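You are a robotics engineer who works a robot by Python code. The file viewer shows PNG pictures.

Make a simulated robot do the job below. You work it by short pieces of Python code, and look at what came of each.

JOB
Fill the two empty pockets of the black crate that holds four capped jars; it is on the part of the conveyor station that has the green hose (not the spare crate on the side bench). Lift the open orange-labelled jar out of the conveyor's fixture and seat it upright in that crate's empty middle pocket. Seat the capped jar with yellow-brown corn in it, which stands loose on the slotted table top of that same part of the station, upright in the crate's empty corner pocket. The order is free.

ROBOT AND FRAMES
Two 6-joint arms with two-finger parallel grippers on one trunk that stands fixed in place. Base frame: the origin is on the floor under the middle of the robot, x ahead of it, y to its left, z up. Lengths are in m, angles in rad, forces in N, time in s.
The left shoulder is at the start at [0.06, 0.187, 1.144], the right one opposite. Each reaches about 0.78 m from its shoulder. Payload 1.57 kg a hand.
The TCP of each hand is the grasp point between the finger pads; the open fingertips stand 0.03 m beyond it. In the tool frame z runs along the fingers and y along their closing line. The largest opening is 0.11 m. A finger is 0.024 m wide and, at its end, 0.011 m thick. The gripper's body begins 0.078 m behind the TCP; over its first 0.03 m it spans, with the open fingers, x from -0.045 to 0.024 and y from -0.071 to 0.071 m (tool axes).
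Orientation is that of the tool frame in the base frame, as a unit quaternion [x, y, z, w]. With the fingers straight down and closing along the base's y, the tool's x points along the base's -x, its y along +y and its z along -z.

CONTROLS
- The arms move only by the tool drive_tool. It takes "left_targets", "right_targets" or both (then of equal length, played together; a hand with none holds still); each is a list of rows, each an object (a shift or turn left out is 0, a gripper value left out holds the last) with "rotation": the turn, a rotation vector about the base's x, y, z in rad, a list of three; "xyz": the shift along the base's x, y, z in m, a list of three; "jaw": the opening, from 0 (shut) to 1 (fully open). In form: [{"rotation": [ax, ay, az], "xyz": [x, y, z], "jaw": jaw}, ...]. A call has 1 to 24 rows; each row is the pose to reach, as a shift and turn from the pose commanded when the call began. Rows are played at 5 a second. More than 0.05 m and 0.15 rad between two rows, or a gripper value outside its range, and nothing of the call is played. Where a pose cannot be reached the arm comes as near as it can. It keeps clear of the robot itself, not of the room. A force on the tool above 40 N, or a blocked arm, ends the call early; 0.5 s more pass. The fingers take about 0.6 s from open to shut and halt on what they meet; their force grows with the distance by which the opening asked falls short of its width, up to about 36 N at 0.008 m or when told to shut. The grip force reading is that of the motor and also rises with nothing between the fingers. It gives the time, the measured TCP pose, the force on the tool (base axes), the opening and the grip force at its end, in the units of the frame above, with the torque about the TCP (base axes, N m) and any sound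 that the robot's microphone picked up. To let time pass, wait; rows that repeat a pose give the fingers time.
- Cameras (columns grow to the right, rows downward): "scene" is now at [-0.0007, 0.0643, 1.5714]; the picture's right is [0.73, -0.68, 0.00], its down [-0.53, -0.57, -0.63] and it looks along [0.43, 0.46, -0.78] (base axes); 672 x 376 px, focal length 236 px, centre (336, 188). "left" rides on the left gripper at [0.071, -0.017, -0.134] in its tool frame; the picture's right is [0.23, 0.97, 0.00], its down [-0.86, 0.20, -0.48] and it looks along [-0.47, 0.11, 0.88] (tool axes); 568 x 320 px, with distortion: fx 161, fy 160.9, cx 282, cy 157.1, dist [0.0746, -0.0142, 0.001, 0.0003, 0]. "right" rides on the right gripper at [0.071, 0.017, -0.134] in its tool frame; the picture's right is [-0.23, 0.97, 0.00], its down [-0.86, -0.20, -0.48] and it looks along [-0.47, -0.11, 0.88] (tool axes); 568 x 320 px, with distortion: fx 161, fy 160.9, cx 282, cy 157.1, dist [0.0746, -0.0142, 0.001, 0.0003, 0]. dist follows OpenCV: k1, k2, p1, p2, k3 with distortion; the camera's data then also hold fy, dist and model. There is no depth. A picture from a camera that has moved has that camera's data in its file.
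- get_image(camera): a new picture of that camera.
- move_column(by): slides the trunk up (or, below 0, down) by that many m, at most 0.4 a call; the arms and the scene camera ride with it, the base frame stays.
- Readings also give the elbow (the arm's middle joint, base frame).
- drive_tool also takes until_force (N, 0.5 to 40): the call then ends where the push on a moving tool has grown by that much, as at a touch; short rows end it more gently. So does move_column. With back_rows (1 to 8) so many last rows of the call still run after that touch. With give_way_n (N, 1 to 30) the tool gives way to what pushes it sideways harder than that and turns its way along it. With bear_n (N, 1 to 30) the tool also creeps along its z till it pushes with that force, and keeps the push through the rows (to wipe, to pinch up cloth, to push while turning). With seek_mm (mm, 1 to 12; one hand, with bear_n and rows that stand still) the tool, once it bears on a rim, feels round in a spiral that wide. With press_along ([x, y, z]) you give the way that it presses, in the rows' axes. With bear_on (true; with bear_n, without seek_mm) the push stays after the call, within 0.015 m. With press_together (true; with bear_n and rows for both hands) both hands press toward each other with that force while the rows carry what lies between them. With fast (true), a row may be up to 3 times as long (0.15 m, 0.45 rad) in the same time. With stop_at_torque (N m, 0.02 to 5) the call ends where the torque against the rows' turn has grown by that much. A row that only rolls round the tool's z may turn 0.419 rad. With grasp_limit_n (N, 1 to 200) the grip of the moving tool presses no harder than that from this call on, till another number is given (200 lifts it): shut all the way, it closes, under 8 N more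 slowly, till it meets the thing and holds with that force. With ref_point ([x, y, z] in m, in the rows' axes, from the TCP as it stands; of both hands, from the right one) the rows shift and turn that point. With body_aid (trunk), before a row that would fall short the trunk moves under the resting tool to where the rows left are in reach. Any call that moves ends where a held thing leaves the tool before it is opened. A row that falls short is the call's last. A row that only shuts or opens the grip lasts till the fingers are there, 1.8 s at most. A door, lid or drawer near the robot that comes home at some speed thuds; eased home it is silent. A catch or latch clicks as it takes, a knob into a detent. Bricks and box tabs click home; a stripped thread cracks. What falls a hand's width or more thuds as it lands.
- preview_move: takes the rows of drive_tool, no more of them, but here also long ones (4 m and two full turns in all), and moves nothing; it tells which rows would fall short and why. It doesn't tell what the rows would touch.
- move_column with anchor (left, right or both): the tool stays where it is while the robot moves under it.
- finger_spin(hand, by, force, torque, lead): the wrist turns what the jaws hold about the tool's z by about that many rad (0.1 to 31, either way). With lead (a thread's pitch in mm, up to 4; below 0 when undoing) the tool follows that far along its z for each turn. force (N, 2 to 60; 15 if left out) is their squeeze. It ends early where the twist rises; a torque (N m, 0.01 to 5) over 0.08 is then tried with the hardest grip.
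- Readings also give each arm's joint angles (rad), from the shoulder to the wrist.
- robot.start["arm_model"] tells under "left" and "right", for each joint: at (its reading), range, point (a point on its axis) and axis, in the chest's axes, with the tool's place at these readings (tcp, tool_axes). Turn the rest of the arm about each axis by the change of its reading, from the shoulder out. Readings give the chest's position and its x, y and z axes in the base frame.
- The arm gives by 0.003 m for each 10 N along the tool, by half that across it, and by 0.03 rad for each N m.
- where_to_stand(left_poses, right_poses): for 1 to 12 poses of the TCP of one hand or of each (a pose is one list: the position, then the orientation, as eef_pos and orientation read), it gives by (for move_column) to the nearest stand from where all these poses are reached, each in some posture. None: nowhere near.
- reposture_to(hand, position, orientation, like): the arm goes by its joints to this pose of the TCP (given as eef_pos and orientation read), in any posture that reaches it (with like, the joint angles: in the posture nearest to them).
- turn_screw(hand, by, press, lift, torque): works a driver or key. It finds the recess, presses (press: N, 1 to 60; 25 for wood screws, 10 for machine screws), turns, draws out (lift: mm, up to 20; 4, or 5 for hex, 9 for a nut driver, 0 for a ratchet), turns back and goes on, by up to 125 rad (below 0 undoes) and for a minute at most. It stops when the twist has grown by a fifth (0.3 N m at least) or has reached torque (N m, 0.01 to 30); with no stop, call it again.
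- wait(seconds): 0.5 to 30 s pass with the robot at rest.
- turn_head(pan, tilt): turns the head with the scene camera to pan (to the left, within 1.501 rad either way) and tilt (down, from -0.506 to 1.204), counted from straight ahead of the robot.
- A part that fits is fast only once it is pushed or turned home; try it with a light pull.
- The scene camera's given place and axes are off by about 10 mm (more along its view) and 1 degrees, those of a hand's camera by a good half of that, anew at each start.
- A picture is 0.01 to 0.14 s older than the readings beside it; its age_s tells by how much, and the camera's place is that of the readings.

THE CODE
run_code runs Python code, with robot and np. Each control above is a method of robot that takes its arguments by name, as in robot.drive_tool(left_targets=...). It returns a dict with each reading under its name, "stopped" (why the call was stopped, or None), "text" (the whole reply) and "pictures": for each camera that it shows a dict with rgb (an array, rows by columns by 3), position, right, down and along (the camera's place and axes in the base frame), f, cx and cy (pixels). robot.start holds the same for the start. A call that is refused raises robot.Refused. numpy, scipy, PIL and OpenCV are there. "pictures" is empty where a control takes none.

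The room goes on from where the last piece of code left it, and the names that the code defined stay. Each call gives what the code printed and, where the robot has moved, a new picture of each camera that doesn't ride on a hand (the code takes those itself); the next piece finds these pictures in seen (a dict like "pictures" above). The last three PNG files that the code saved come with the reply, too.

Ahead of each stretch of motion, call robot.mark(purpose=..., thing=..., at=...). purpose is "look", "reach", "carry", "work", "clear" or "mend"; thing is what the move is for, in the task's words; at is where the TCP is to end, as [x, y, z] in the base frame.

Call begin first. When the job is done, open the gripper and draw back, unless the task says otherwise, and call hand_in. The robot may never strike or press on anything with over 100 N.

Request:
begin()

```text
The code runs in /workdir/runs/start0.
t: 0.0
left_eef_pos: [0.2598, 0.3546, 1.2623]
left_orientation: [0.0, 1.0, -0.001, 0.0]
left_force: [-0.2, -0.8, -0.1]
left_ft_torque: [-0.02, -0.01, 0.0]
left_width: 0.11
left_grasp_force: 0.1
left_joint angles: [0.695, -0.054, 0.0, 1.454, 0.0, 1.742, -0.695]
left_elbow: [0.0752, 0.1999, 1.4312]
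right_eef_pos: [0.4049, 0.0162, 1.2537]
right_orientation: [0.0, 1.0, -0.001, 0.0]
right_force: [-0.1, 0.7, -0.7]
right_ft_torque: [0.03, 0.0, -0.01]
right_width: 0.1099
right_grasp_force: 0.0
right_joint angles: [-0.531, 0.581, 0.0, 0.567, 0.0, 1.993, 0.531]
right_elbow: [0.2195, -0.095, 1.3603]
trunk travel left (down, up): [-0.672, 0.318]
chest position: [0.0011, 0.0012, 1.1434]
chest axes: [[1.0, 0.0, -0.0006], [0.0, 1.0, -0.001], [0.0006, 0.001, 1.0]]
head pan, tilt: [0.824, 0.888]
at 0 s; pictures: scene
```

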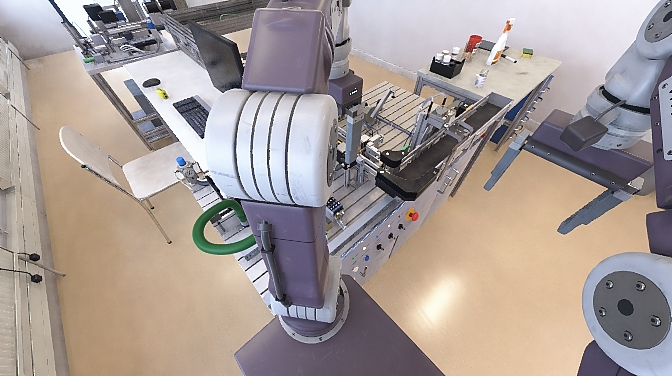

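```python
from PIL import Image
import json
print(robot.start.keys())
print(robot.start['arm_model'])
def save(p,name,s=2):
    im=Image.fromarray(p['rgb']); im=im.resize((im.width*s,im.height*s),Image.LANCZOS); im.save(name)
P={}
for c in ['scene','left','right']:
    r=robot.get_image(camera=c)
    p=r['pictures'][c]; P[c]=p
    print(c,{k:v for k,v in p.items() if k!='rgb'})
    save(p,c+'0.png')
```

```text
dict_keys(['stopped', 'text', 't', 'left_eef_pos', 'left_orientation', 'left_force', 'left_ft_torque', 'left_width', 'left_grasp_force', 'left_joint angles', 'left_elbow', 'right_eef_pos', 'right_orientation', 'right_force', 'right_ft_torque', 'right_width', 'right_grasp_force', 'right_joint angles', 'right_elbow', 'trunk travel left (down, up)', 'chest position', 'chest axes', 'head pan, tilt', 'pictures', 'arm_model'])
{'left': {'at': [0.69412, -0.05463, 0.0, 1.45403, -0.00017, 1.74219, -0.69412], 'range': [[-2.25147, 2.25147], [-0.31416, 2.70526], [0.0, 0.0], [0.03491, 2.56563], [-2.86234, 2.86234], [-0.95993, 2.00713], [-3.00197, 3.00197]], 'point': [[0.0593, 0.1864, -0.0995], [0.0593, 0.1863, 0.0005], [0.0556, 0.1832, 0.0861], [0.0727, 0.1974, 0.2877], [0.1292, 0.2444, 0.3343], [0.2587, 0.352, 0.3637], [0.2587, 0.3521, 0.2937]], 'axis': [[-0.0006, -0.001, 1.0], [-0.6397, 0.7687, 0.0003], [0.0, 0.0, 0.0], [-0.6397, 0.7687, 0.0003], [-0.7573, -0.6301, -0.1716], [-0.6397, 0.7687, 0.0004], [-0.0005, -0.001, 1.0]], 'slides': [False, False, False, False, False, False, False], 'tcp': [0.2588, 0.3523, 0.1207], 'tool_axes': [[-1.0, 0.0, -0.0005], [0.0, 1.0, 0.001], [0.0005, 0.001, -1.0]]}, 'right': {'at': [-0.53023, 0.58119, 0.0, 0.56758, 0.0, 1.99264, 0.53023], 'range': [[-2.25147, 2.25147], [-0.31416, 2.70526], [0.0, 0.0], [0.03491, 2.56563], [-2.86234, 2.86234], [-0.95993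, 2.00713], [-3.00197, 3.00197]], 'point': [[0.0593, -0.1884, -0.0998], [0.0593, -0.1885, 0.0002], [0.0998, -0.1647, 0.0719], [0.2185, -0.0952, 0.2208], [0.27, -0.0651, 0.2843], [0.4044, 0.0137, 0.3544], [0.4045, 0.0138, 0.2844]], 'axis': [[0.0006, 0.001, -1.0], [-0.5058, 0.8627, 0.0005], [0.0, 0.0, 0.0], [-0.5058, 0.8627, 0.0005], [0.7867, 0.461, 0.4105], [-0.5058, 0.8627, 0.0004], [0.0007, 0.0009, -1.0]], 'slides': [False, False, False, False, False, False, False], 'tcp': [0.4046, 0.0139, 0.1114], 'tool_axes': [[-1.0, 0.0, -0.0007], [0.0, 1.0, 0.0009], [0.0007, 0.0009, -1.0]]}}
scene {'position': array([-7.0000e-04,  6.4300e-02,  1.5714e+00]), 'right': array([ 7.333e-01, -6.799e-01,  2.000e-04]), 'down': array([-0.5281, -0.5698, -0.6297]), 'along': array([ 0.4282,  0.4616, -0.7769]), 'f': 235.9, 'cx': 336.0, 'cy': 188.0, 'age_s': 0.032}
left {'position': array([0.1883, 0.3392, 1.3967]), 'right': array([-2.251e-01,  9.743e-01,  9.000e-04]), 'down': array([0.8548, 0.1971, 0.4802]), 'along': array([ 0.4677,  0.1089, -0.8771]), 'f': 161.0, 'cx': 282.0, 'cy': 157.1, 'fy': 160.9, 'dist': array([ 0.0746, -0.0142,  0.001 ,  0.0003,  0.    ]), 'model': 'radial', 'age_s': 0.03}
right {'position': array([0.336 , 0.0322, 1.3881]), 'right': array([ 0.2274,  0.9738, -0.    ]), 'down': array([ 0.856 , -0.1999,  0.4768]), 'along': array([ 0.4643, -0.1085, -0.879 ]), 'f': 161.0, 'cx': 282.0, 'cy': 157.1, 'fy': 160.9, 'dist': array([ 0.0746, -0.0142,  0.001 ,  0.0003,  0.    ]), 'model': 'radial', 'age_s': 0.053}
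at 0 s; pictures: scene0.png, left0.png, right0.png
```

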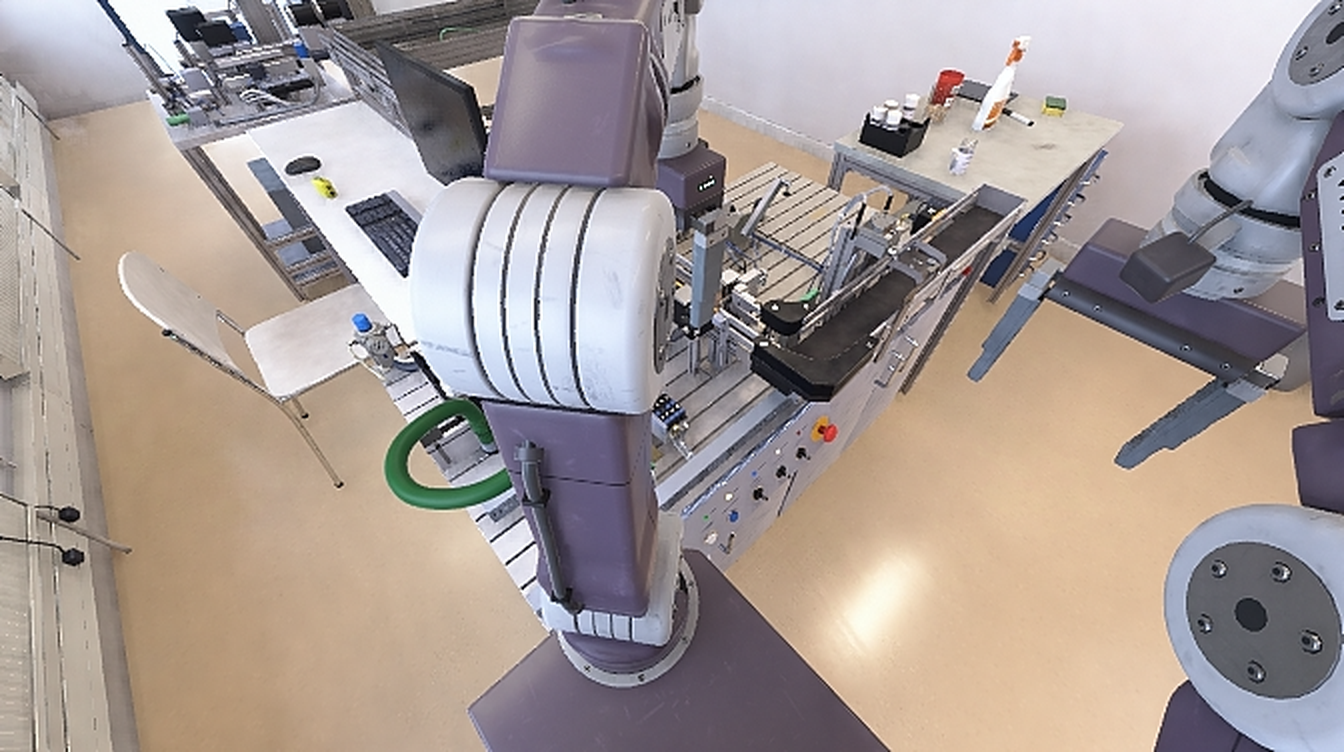

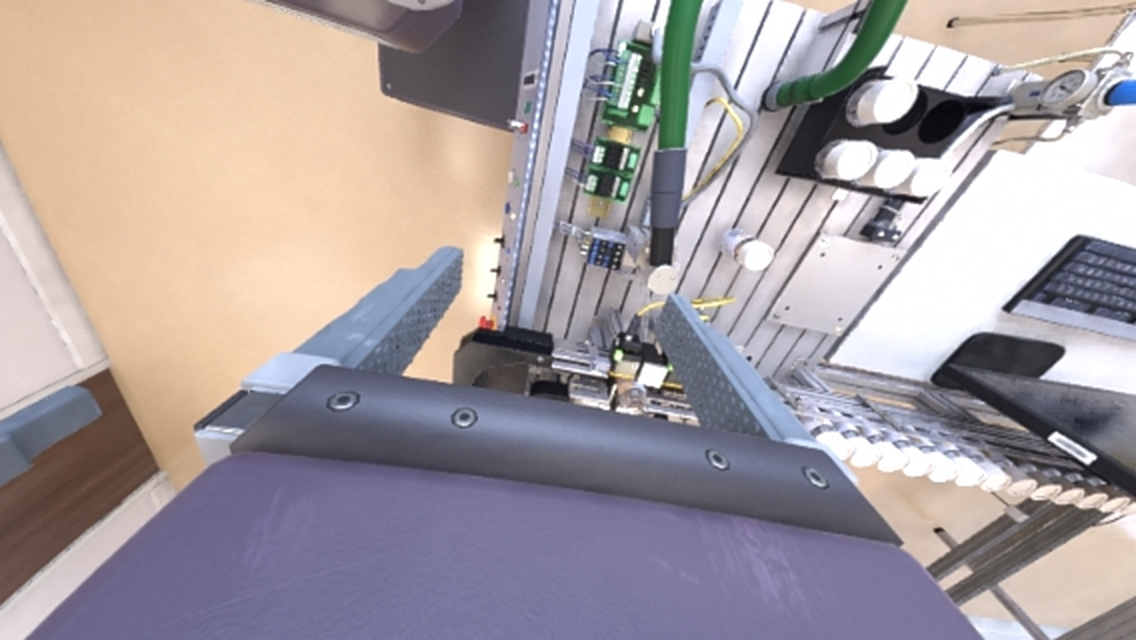

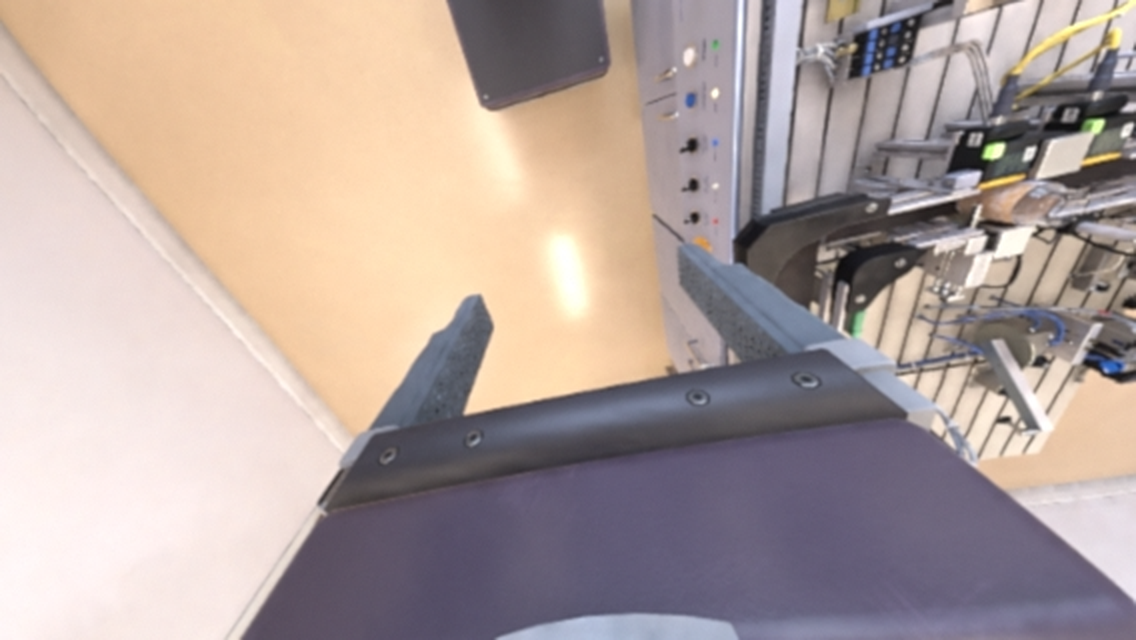

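```python
import cv2
from scipy.spatial.transform import Rotation as Rot
def K(p): return np.array([[p['f'],0,p['cx']],[0,p.get('fy',p['f']),p['cy']],[0,0,1.]])
def D(p): return np.array(p.get('dist',np.zeros(5)),float)
def Rm(p): return np.stack([p['right'],p['down'],p['along']],1)
def ray(p,u,v):
    n=cv2.undistortPointsIter(np.array([[[u,v]]],float),K(p),D(p),None,None,(3,100,1e-9))[0,0]
    d=Rm(p)@np.array([n[0],n[1],1]); return d/np.linalg.norm(d)
def onz(p,u,v,z):
    d=ray(p,u,v); return p['position']+d*(z-p['position'][2])/d[2]
def proj(p,X):
    X=np.atleast_2d(np.array(X,float)); c=(X-p['position'])@Rm(p)
    return cv2.projectPoints(c,np.zeros(3),np.zeros(3),K(p),D(p))[0][:,0]
def tri(obs):
    A=np.zeros((3,3));b=np.zeros(3)
    for p,u,v in obs:
        d=ray(p,u,v);M=np.eye(3)-np.outer(d,d);A+=M;b+=M@p['position']
    X=np.linalg.solve(A,b)
    return X,[np.round(proj(p,X)[0]-(u,v),1) for p,u,v in obs]
from PIL import ImageDraw
def crop(p,box,name,s=6,grid=10,marks=None):
    x0,y0,x1,y1=box
    im=Image.fromarray(p['rgb']).crop(box).resize(((x1-x0)*s,(y1-y0)*s),Image.BICUBIC)
    d=ImageDraw.Draw(im)
    if grid:
        for x in range((x0//grid+1)*grid,x1,grid):
            X=(x-x0+.5)*s; d.line([X,0,X,6],fill=(255,0,0)); d.text((X-8,7),str(x),fill=(255,0,0))
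        for y in range((y0//grid+1)*grid,y1,grid):
            Y=(y-y0+.5)*s; d.line([0,Y,6,Y],fill=(255,0,0)); d.text((8,Y-5),str(y),fill=(255,0,0))
    if marks is not None:
        for u,v in marks:
            X=(u-x0+.5)*s;Y=(v-y0+.5)*s; d.ellipse([X-1.5,Y-1.5,X+1.5,Y+1.5],fill=(255,0,255))
    im.save(name)
np.set_printoptions(precision=4,suppress=True)
crop(P['left'],(290,0,520,230),'a.png',5)
crop(P['right'],(400,20,568,170),'b.png',7)
crop(P['scene'],(300,70,500,250),'c.png',6)
```

```text
at 0 s; pictures: a.png, b.png, c.png
```

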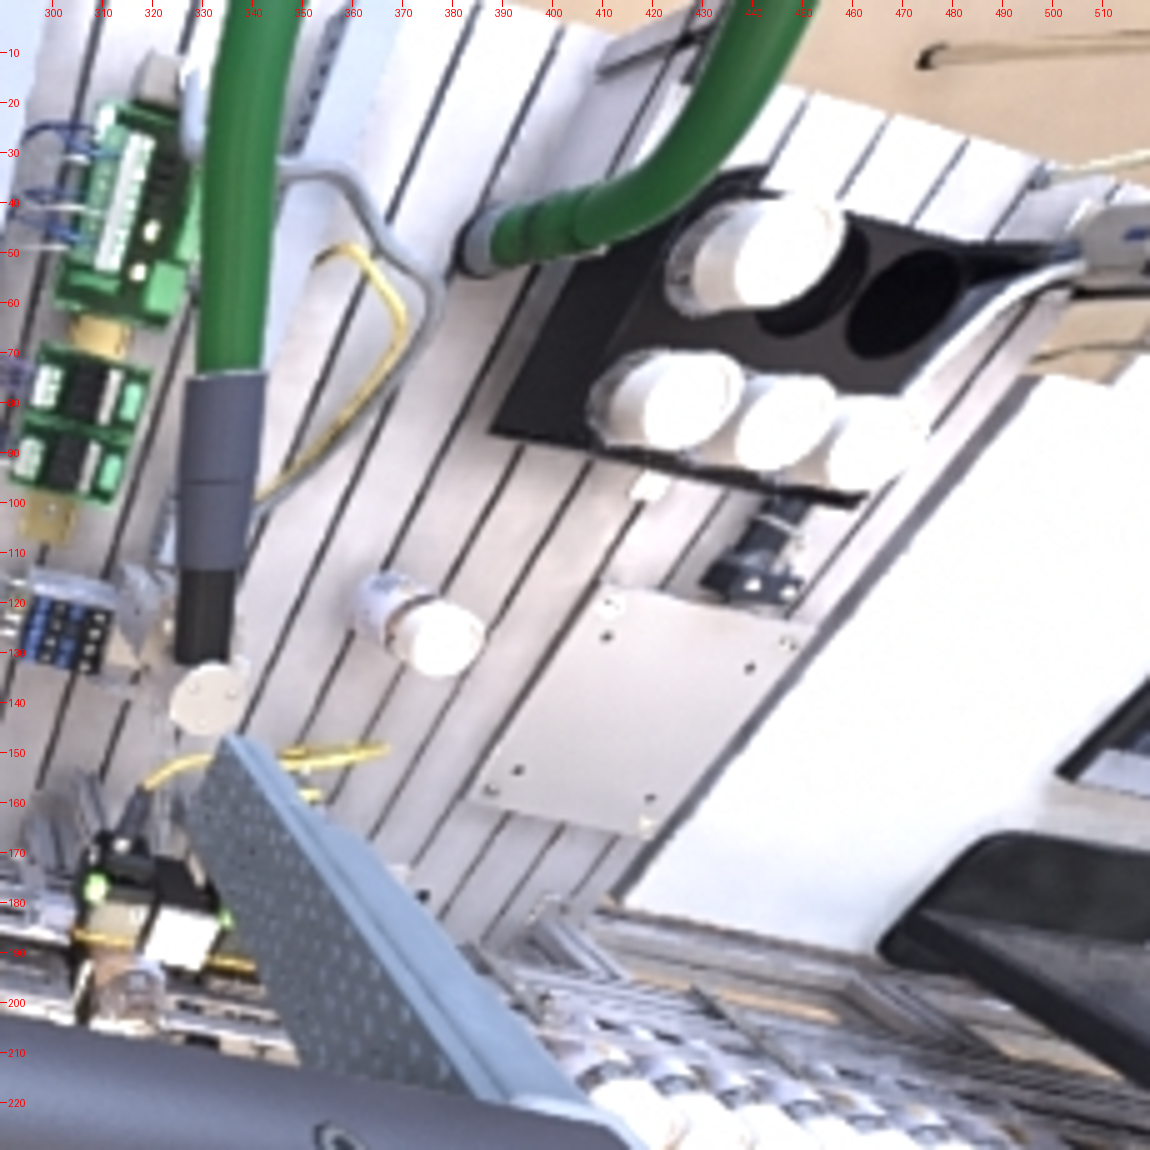

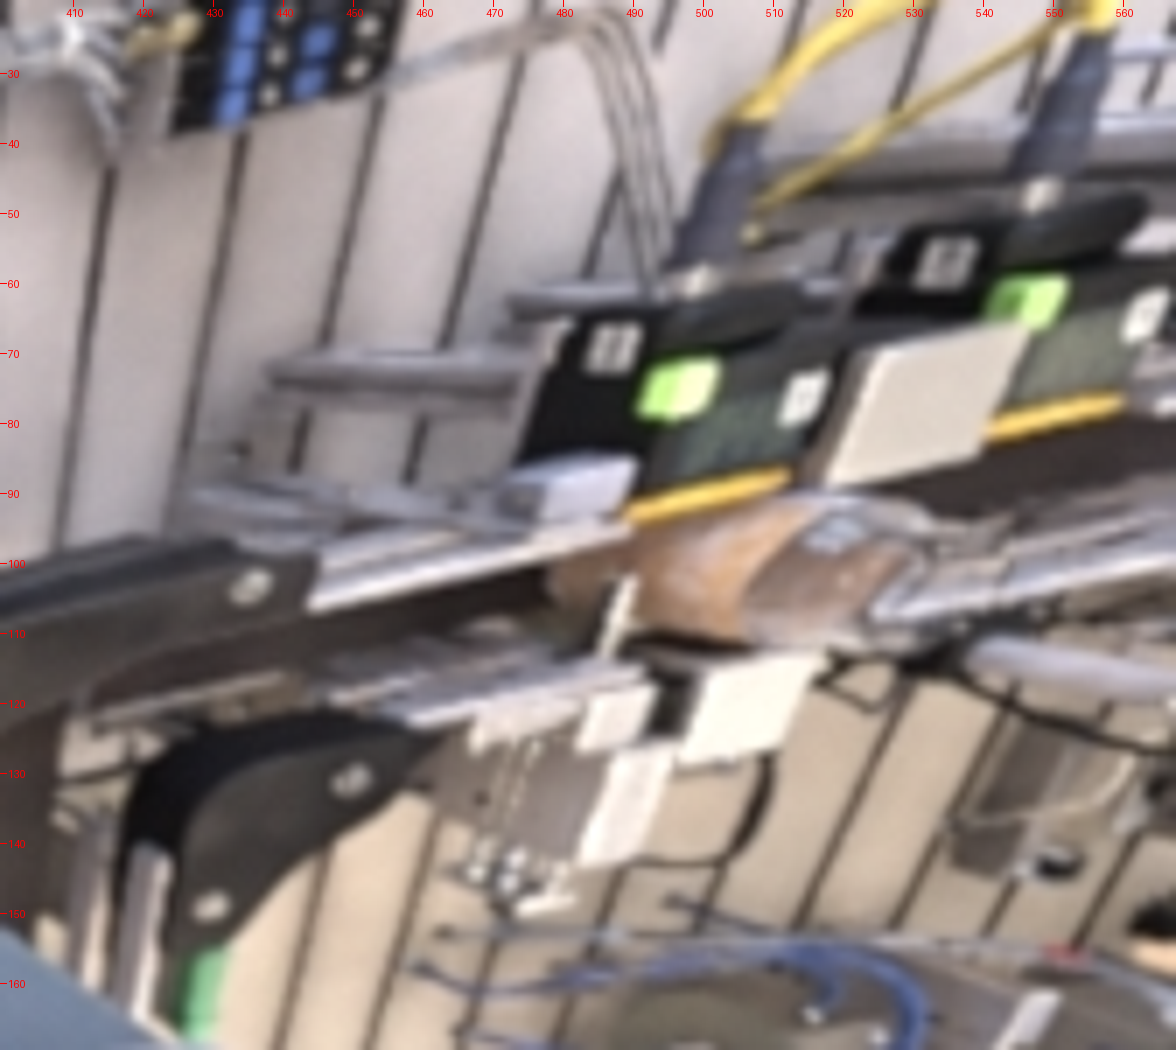

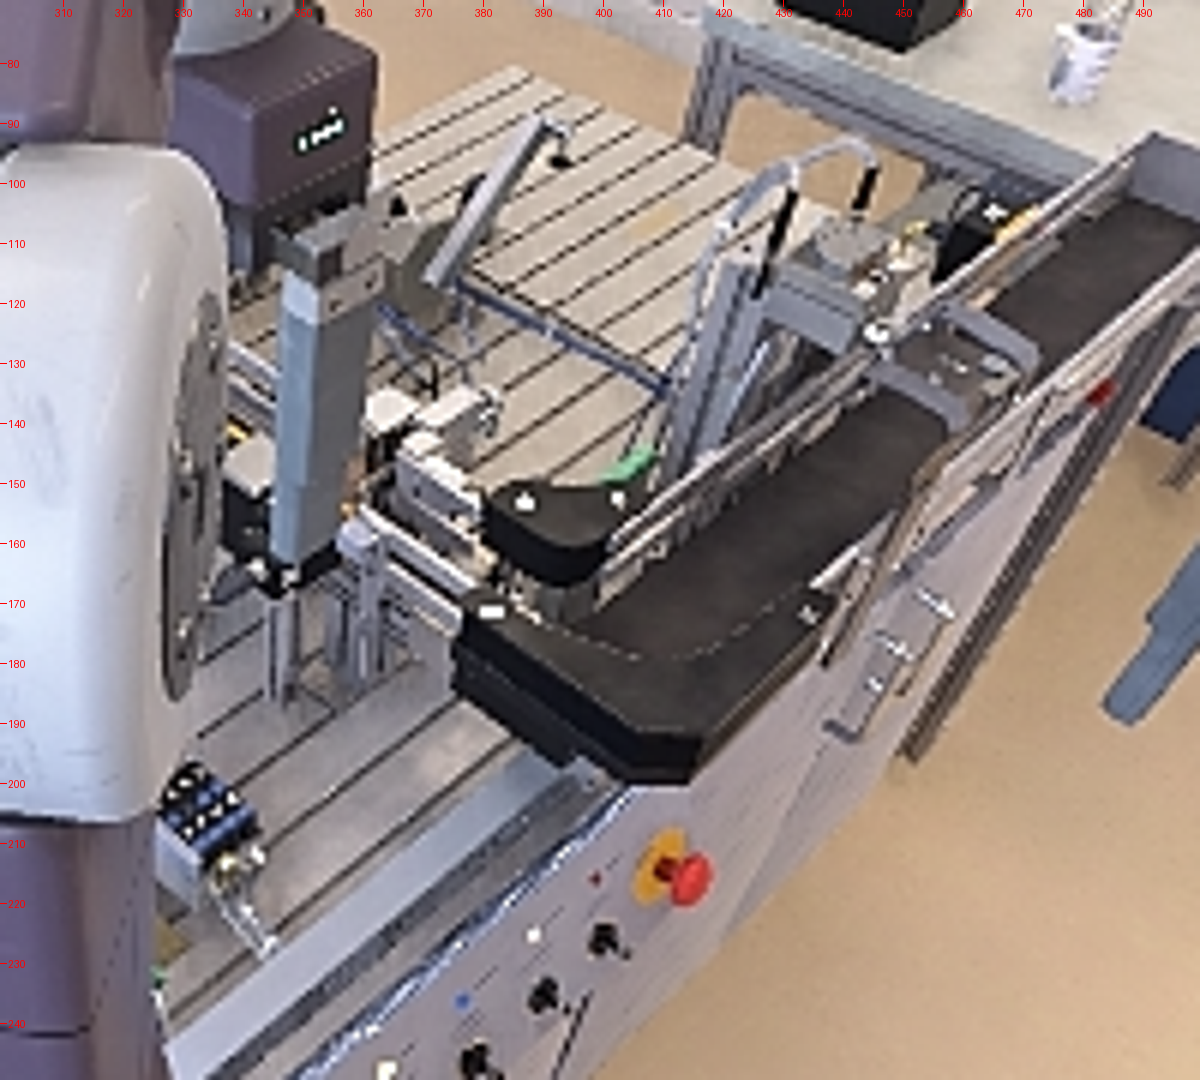

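```python
L,R_,S=P['left'],P['right'],P['scene']
print('jar top',tri([(L,316,198),(R_,518,101)]))
print('led1',tri([(L,308.5,177),(R_,497,75)]))
print('led2',tri([(L,335,183),(R_,547,62)]))
print('white',tri([(L,326,187),(R_,532,77)]))
print('estop',tri([(L,243,161),(S,414,216)]))
print('valve',tri([(L,304,127),(R_,442,22),(S,334,204)]))
for z in (0.75,0.78,0.8,0.85):
    print(z,'loose jar base',onz(L,366,120,z),'crate corner',onz(L,388,86,z),'hose base',onz(L,386,47,z), 'table corner',onz(S,386,81,z))
crop(P['left'],(200,60,380,220),'a.png',6)
crop(P['right'],(300,0,568,240),'b.png',4)
crop(P['scene'],(160,130,360,320),'c.png',6)
```

```text
jar top (array([0.5355, 0.5374, 0.9788]), [array([-0.2, -1. ]), array([1.5, 1.1])])
led1 (array([0.4709, 0.4938, 0.9602]), [array([-0.2, -1. ]), array([1.2, 1. ])])
led2 (array([0.4684, 0.5823, 0.9647]), [array([-0.4, -1.7]), array([2.5, 1.7])])
white (array([0.4914, 0.5597, 0.967 ]), [array([-0.3, -1.1]), array([1.6, 1.2])])
estop (array([0.6321, 0.2399, 0.6867]), [array([ 0.1, -0.2]), array([ 0.2, -0.1])])
valve (array([0.3445, 0.4526, 0.8357]), [array([-1.1, -1.6]), array([0.8, 2.5]), array([-0.9, -0.3])])
0.75 loose jar base [0.2931 0.708  0.75  ] crate corner [0.1648 0.7236 0.75  ] hose base [0.0641 0.6542 0.75  ] table corner [1.3757 1.0273 0.75  ]
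0.78 loose jar base [0.2882 0.6909 0.78  ] crate corner [0.1659 0.7057 0.78  ] hose base [0.0699 0.6396 0.78  ] table corner [1.3254 0.9922 0.78  ]
0.8 loose jar base [0.285  0.6795 0.8   ] crate corner [0.1666 0.6938 0.8   ] hose base [0.0737 0.6298 0.8   ] table corner [1.2919 0.9687 0.8   ]
0.85 loose jar base [0.2769 0.651  0.85  ] crate corner [0.1684 0.6641 0.85  ] hose base [0.0833 0.6055 0.85  ] table corner [1.2081 0.9101 0.85  ]
at 0 s; pictures: a.png, b.png, c.png
```

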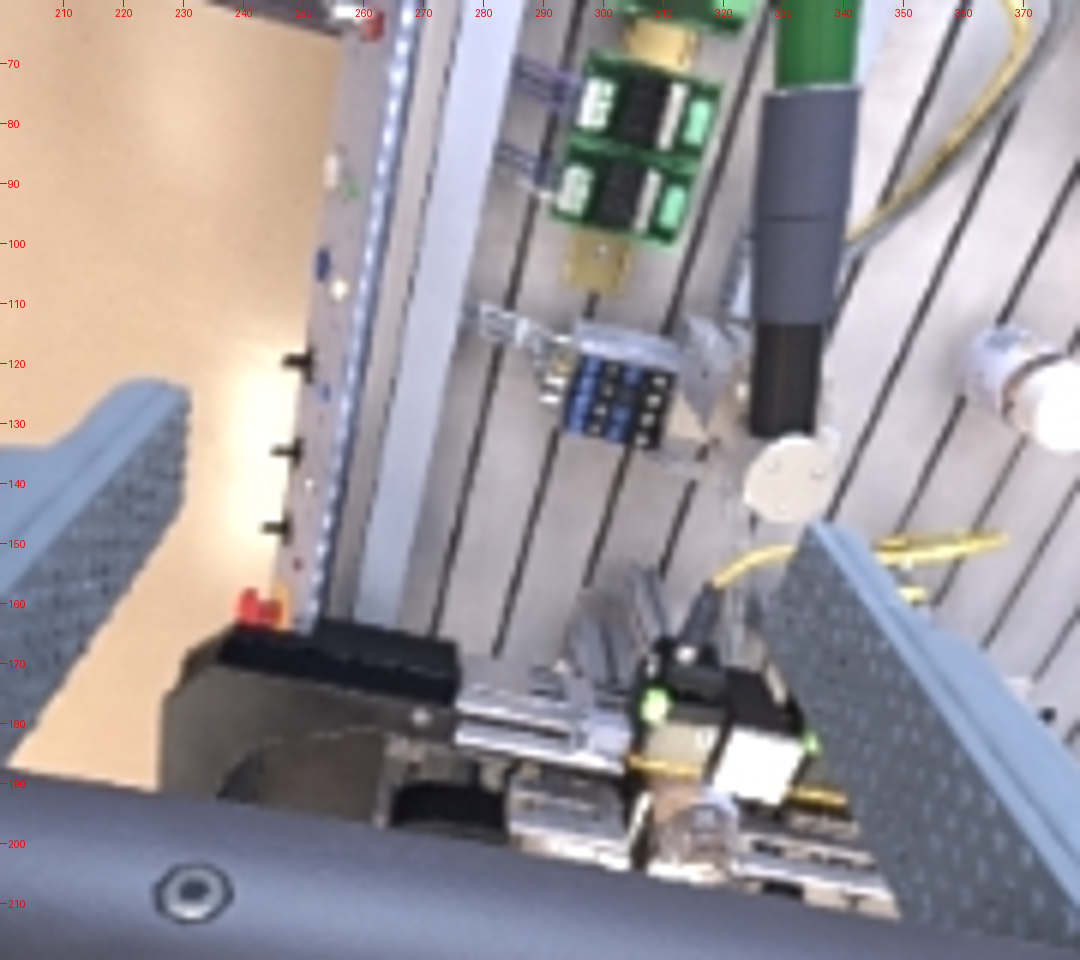

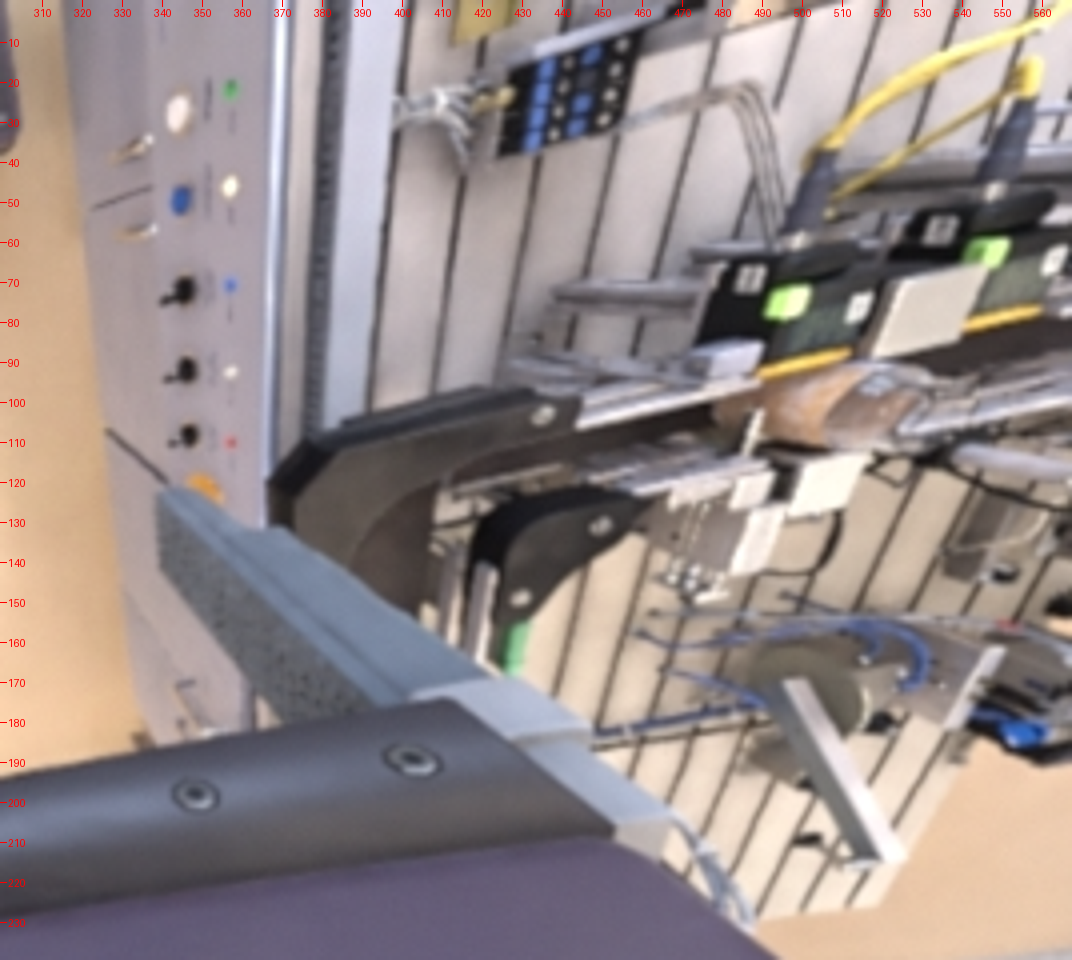

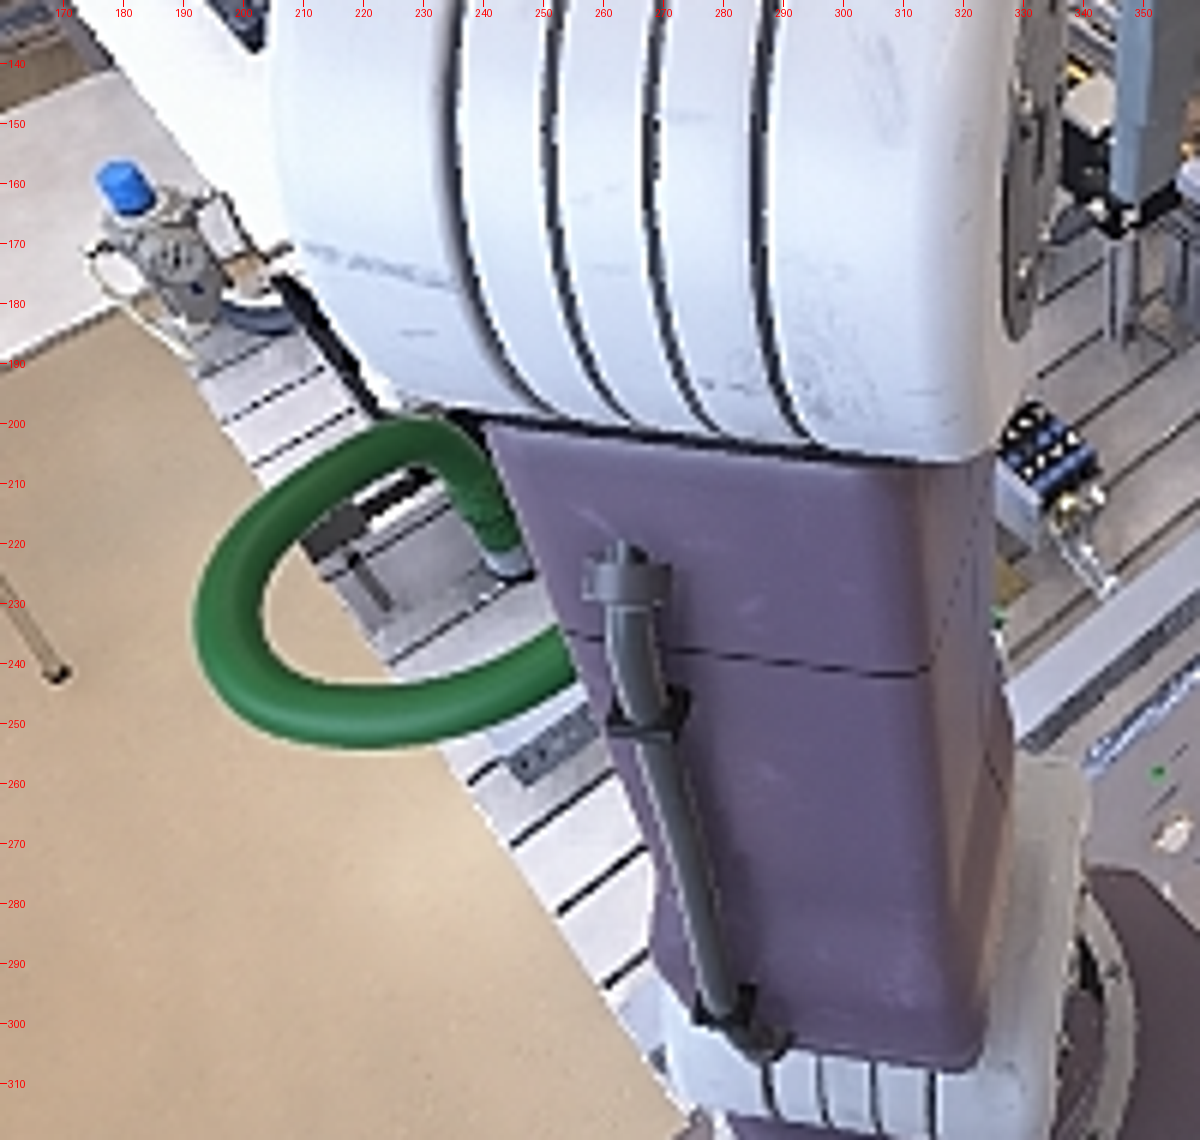

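```python
print('hose base',tri([(L,385,47.5),(S,244.5,224)]))
print('blue knob',tri([(L,562,46),(S,180,160)]))
print('green lamp',tri([(L,258,91),(R_,357,21.5),(S,352.3,258)]))
print('white lamp',tri([(L,256,107.5),(R_,357,46),(S,364,248)]))
print('blue lamp',tri([(L,253.6,124.5),(R_,357,70.5),(S,376.6,236.3)]))
print('red lamp',tri([(L,249,153.7),(R_,357,110),(S,399,216)]))
print('screw',tri([(L,269.7,179),(R_,435.3,102.7),(S,381.3,171.3)]))
print('screw2',tri([(R_,449.7,130.7),(S,387,153)]))
print('screw3',tri([(R_,429.7,149),(S,402.5,152.5)]))
print('far corner',tri([(R_,519.5,226),(S,386,80.3)]))
def ortho(p,z,xr,yr,res=0.001):
    xs=np.arange(xr[0],xr[1],res); ys=np.arange(yr[1],yr[0],-res)
    X,Y=np.meshgrid(xs,ys); pts=np.stack([X.ravel(),Y.ravel(),np.full(X.size,z)],1)
    c=(pts-p['position'])@Rm(p); x=c[:,0]/c[:,2]; y=c[:,1]/c[:,2]; r2=x*x+y*y; k=D(p)
    rad=1+k[0]*r2+k[1]*r2*r2
    u=p['f']*(x*rad+2*k[2]*x*y+k[3]*(r2+2*x*x))+p['cx']; v=p.get('fy',p['f'])*(y*rad+k[2]*(r2+2*y*y)+2*k[3]*x*y)+p['cy']
    bad=(c[:,2]<=0)|(r2>5); u[bad]=-10
    im=cv2.remap(p['rgb'],u.reshape(X.shape).astype('f4'),v.reshape(X.shape).astype('f4'),cv2.INTER_CUBIC)
    im=Image.fromarray(im); d=ImageDraw.Draw(im)
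    st=0.05 if res>0.0004 else 0.02
    for gx in np.arange(np.ceil(xr[0]/st)*st,xr[1],st):
        a=(gx-xr[0])/res; d.line([a,0,a,8],fill=(255,0,0)); d.text((a-10,9),'%.2f'%gx,fill=(255,0,0))
        for gy in np.arange(np.ceil(yr[0]/st)*st,yr[1],st):
            b=(yr[1]-gy)/res; d.ellipse([a-1,b-1,a+1,b+1],fill=(255,0,0))
    for gy in np.arange(np.ceil(yr[0]/st)*st,yr[1],st):
        b=(yr[1]-gy)/res; d.line([0,b,8,b],fill=(255,0,0)); d.text((10,b-5),'%.2f'%gy,fill=(255,0,0))
    return im
ortho(L,0.79,(-0.15,0.75),(0.2,1.1),0.0008).save('a.png')
crop(L,(380,20,500,110),'b.png',10)
crop(L,(345,100,400,150),'c.png',16,5)
```

```text
hose base (array([0.0622, 0.6551, 0.7547]), [array([ 2.5, -1.3]), array([1.7, 0.5])])
blue knob (array([0.0057, 0.989 , 0.9018]), [array([ 3.5, -0.1]), array([1., 1.])])
green lamp (array([0.2756, 0.2722, 0.7575]), [array([ 0.5, -1.2]), array([-0.6,  0.4]), array([ 0.7, -0.9])])
white lamp (array([0.3354, 0.2724, 0.7558]), [array([ 0.3, -1.2]), array([-1. ,  0.5]), array([ 0.3, -1.3])])
blue lamp (array([0.4036, 0.2723, 0.7587]), [array([ 0.1, -1. ]), array([-0.9,  0.5]), array([-0. , -1.2])])
red lamp (array([0.5354, 0.2706, 0.7648]), [array([-0.1, -1.2]), array([-0.9,  0.7]), array([-0.3, -1.4])])
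screw (array([0.4978, 0.3698, 0.9717]), [array([-0.2, -1.3]), array([0.5, 1. ]), array([ 0.1, -0.5])])
screw2 (array([0.5736, 0.4088, 0.9806]), [array([0.3, 0.1]), array([-0. ,  0.2])])
screw3 (array([0.616 , 0.3712, 0.9821]), [array([0.2, 0.1]), array([-0. ,  0.1])])
far corner (array([1.1842, 0.8954, 0.8621]), [array([1.3, 1.3]), array([-0.3,  0.9])])
at 0 s; pictures: a.png, b.png, c.png
```

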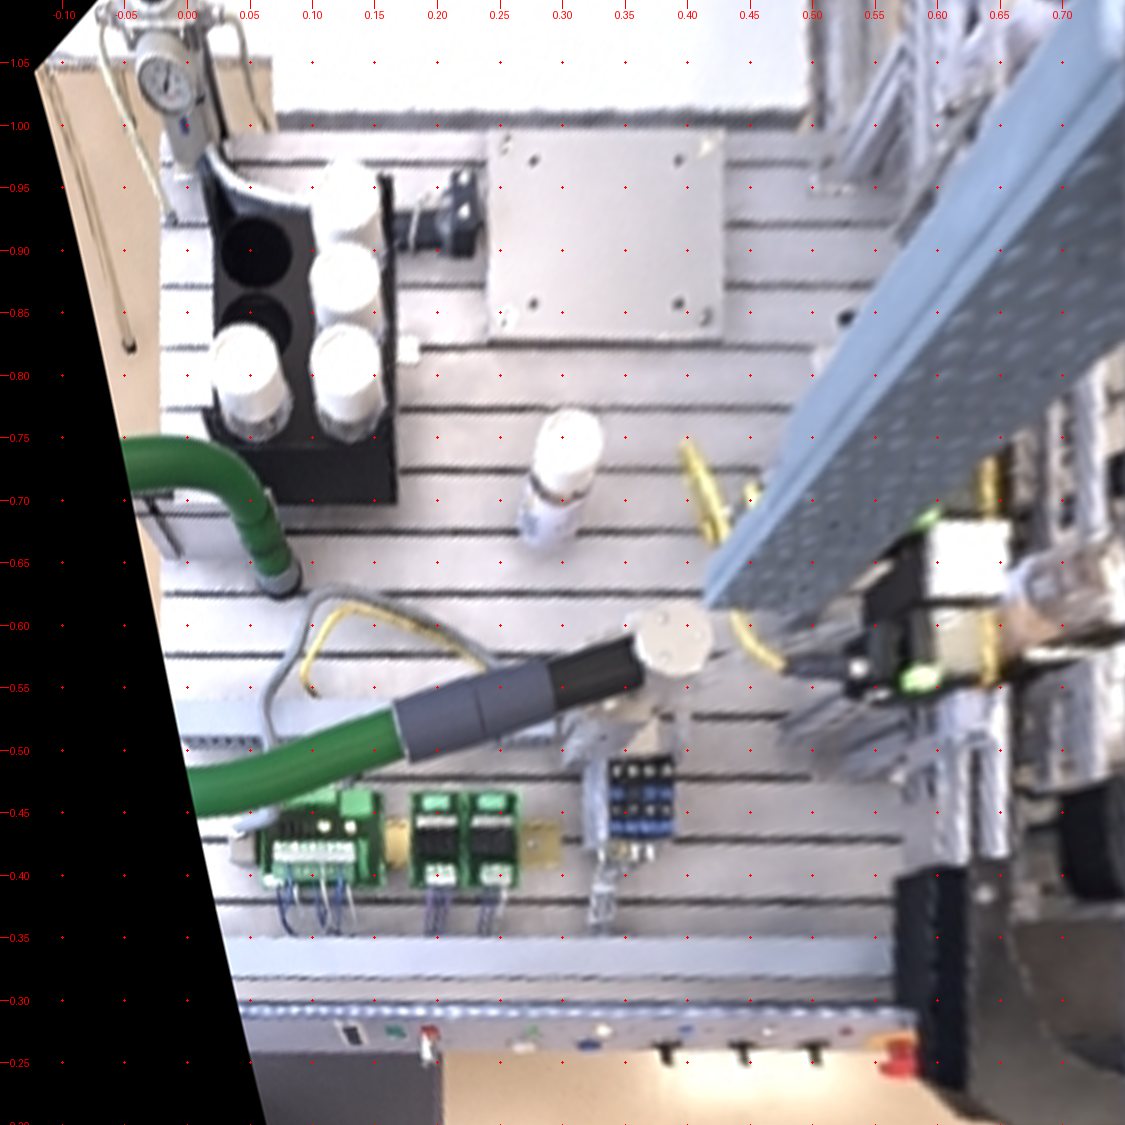

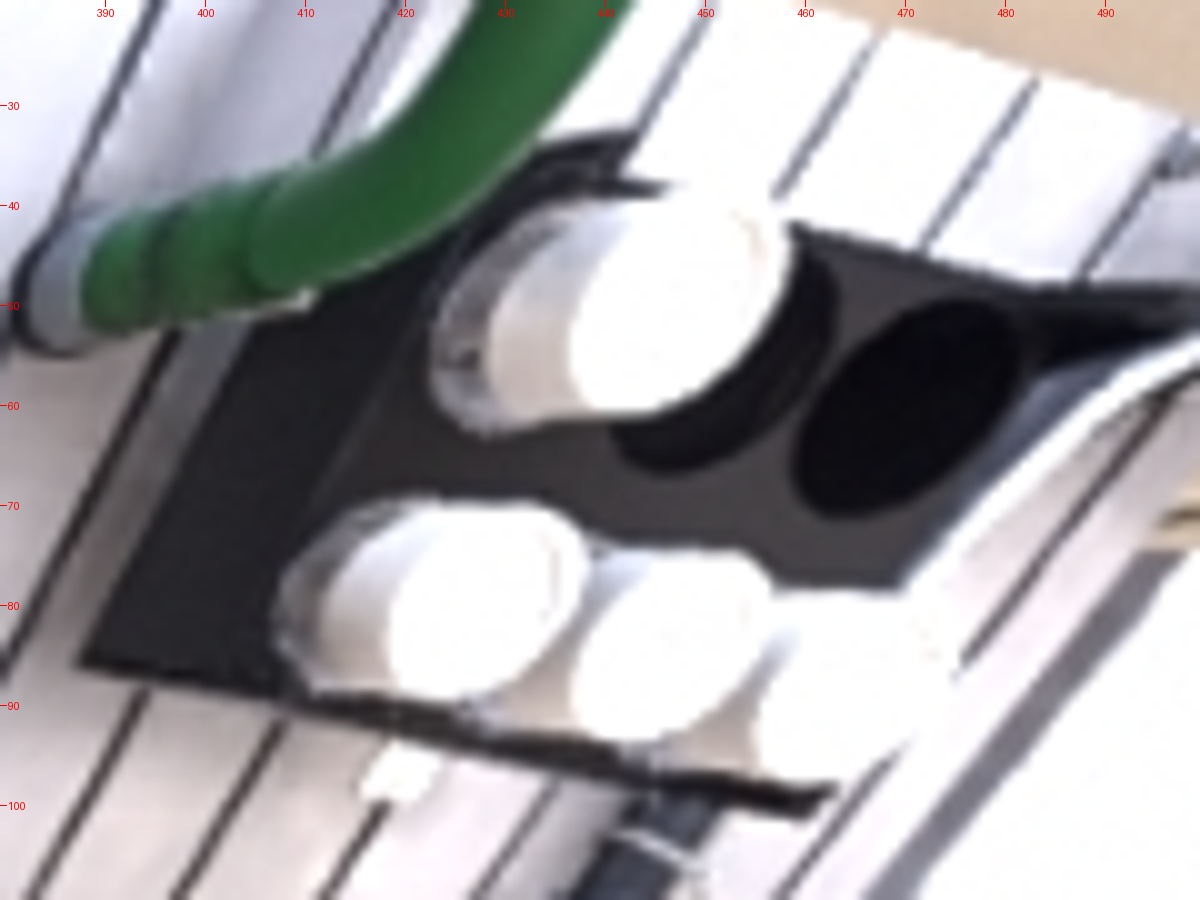

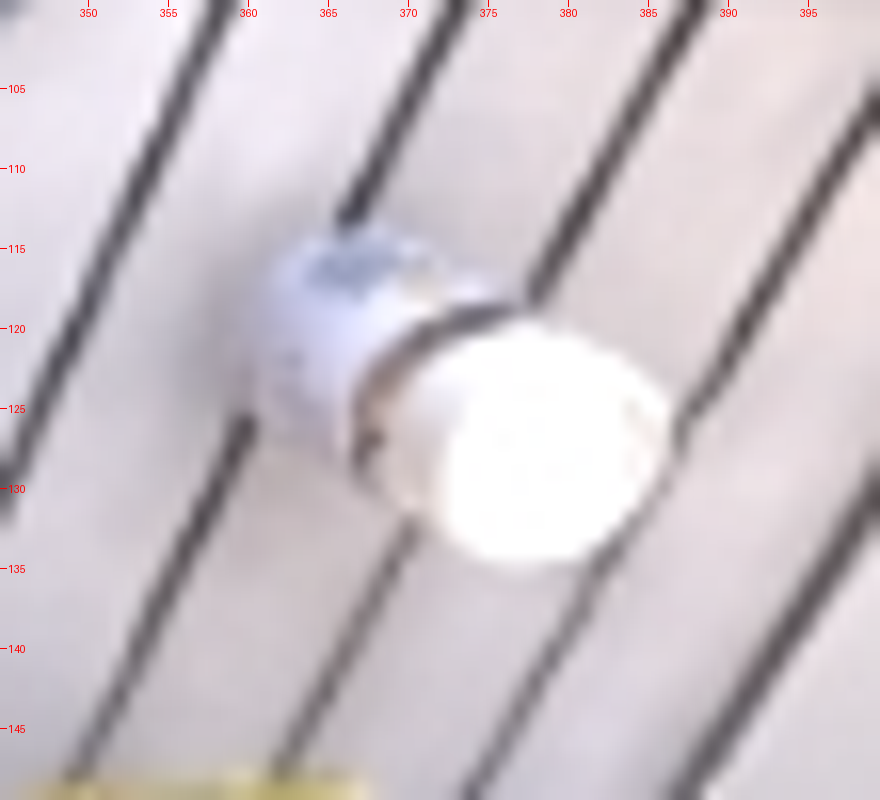

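```python
# hose centre line in scene, matched by epipolar search with centre lines in left picture
hs=[(243,219),(240,212),(235,205),(230,202.5),(224,204),(215,209),(206,216),(199.5,225),(197.5,233),(200,241),(207,246.5),(218,249),(230,247.5),(242,243.5),(253,238.5)]
hl1=np.array([(388,48),(396,46),(406,43.5),(416,40),(424,33),(431,24),(438,13),(445,1)],float)
hl2=np.array([(342,0),(339,20),(337,45),(335.5,74),(333,96),(331,113),(330,131)],float)
def dens(a): 
    t=np.linspace(0,len(a)-1,300); return np.stack([np.interp(t,range(len(a)),a[:,i]) for i in (0,1)],1)
for u,v in hs:
    out=[]
    for hl in (hl1,hl2):
        best=min(((np.abs(np.array(tri([(S,u,v),(L,a,b)])[1])).sum(),a,b) for a,b in dens(hl)[::3]))
        out.append((round(best[0],1),tri([(S,u,v),(L,best[1],best[2])])[0]))
    print((u,v),out)
crop(S,(420,10,540,100),'a.png',10)
crop(S,(470,80,672,260),'b.png',6)
```

```text
(243, 219) [(np.float64(0.3), array([0.0633, 0.6637, 0.784 ])), (np.float64(56.1), array([0.0622, 0.4244, 1.0676]))]
(240, 212) [(np.float64(0.0), array([0.0653, 0.6554, 0.8408])), (np.float64(70.8), array([0.0676, 0.4198, 1.0988]))]
(235, 205) [(np.float64(0.3), array([0.0618, 0.6468, 0.898 ])), (np.float64(93.4), array([0.0709, 0.4158, 1.1294]))]
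(230, 202.5) [(np.float64(0.0), array([0.0503, 0.6282, 0.9432])), (np.float64(112.3), array([0.0697, 0.4147, 1.1429]))]
(224, 204) [(np.float64(0.0), array([0.0322, 0.6186, 0.9622])), (np.float64(129.5), array([0.0638, 0.4159, 1.144 ]))]
(215, 209) [(np.float64(6.0), array([0.005 , 0.6435, 0.9309])), (np.float64(153.9), array([0.0528, 0.4184, 1.1386]))]
(206, 216) [(np.float64(13.2), array([-0.0279,  0.6969,  0.8573])), (np.float64(176.3), array([0.0402, 0.4207, 1.1292]))]
(199.5, 225) [(np.float64(13.1), array([-0.0678,  0.7628,  0.7572])), (np.float64(186.4), array([0.0269, 0.424 , 1.1108]))]
(197.5, 233) [(np.float64(6.7), array([-0.1018,  0.8206,  0.6601])), (np.float64(180.7), array([0.0164, 0.4286, 1.0865]))]
(200, 241) [(np.float64(0.1), array([-0.1365,  0.9345,  0.4701])), (np.float64(158.7), array([0.0063, 0.4366, 1.0482]))]
(207, 246.5) [(np.float64(0.1), array([-0.1632,  1.149 ,  0.1085])), (np.float64(126.9), array([0.0002, 0.4464, 1.0033]))]
(218, 249) [(np.float64(0.4), array([-0.1241,  1.1348,  0.0352])), (np.float64(90.9), array([0.0007, 0.4547, 0.9594]))]
(230, 247.5) [(np.float64(0.3), array([-0.0498,  0.9571,  0.2302])), (np.float64(61.3), array([0.0109, 0.4552, 0.9403]))]
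(242, 243.5) [(np.float64(5.6), array([0.0091, 0.8149, 0.4255])), (np.float64(38.2), array([0.0278, 0.448 , 0.9461]))]
(253, 238.5) [(np.float64(18.7), array([0.0499, 0.7103, 0.5988])), (np.float64(19.9), array([0.0467, 0.4362, 0.9678]))]
at 0 s; pictures: a.png, b.png
```

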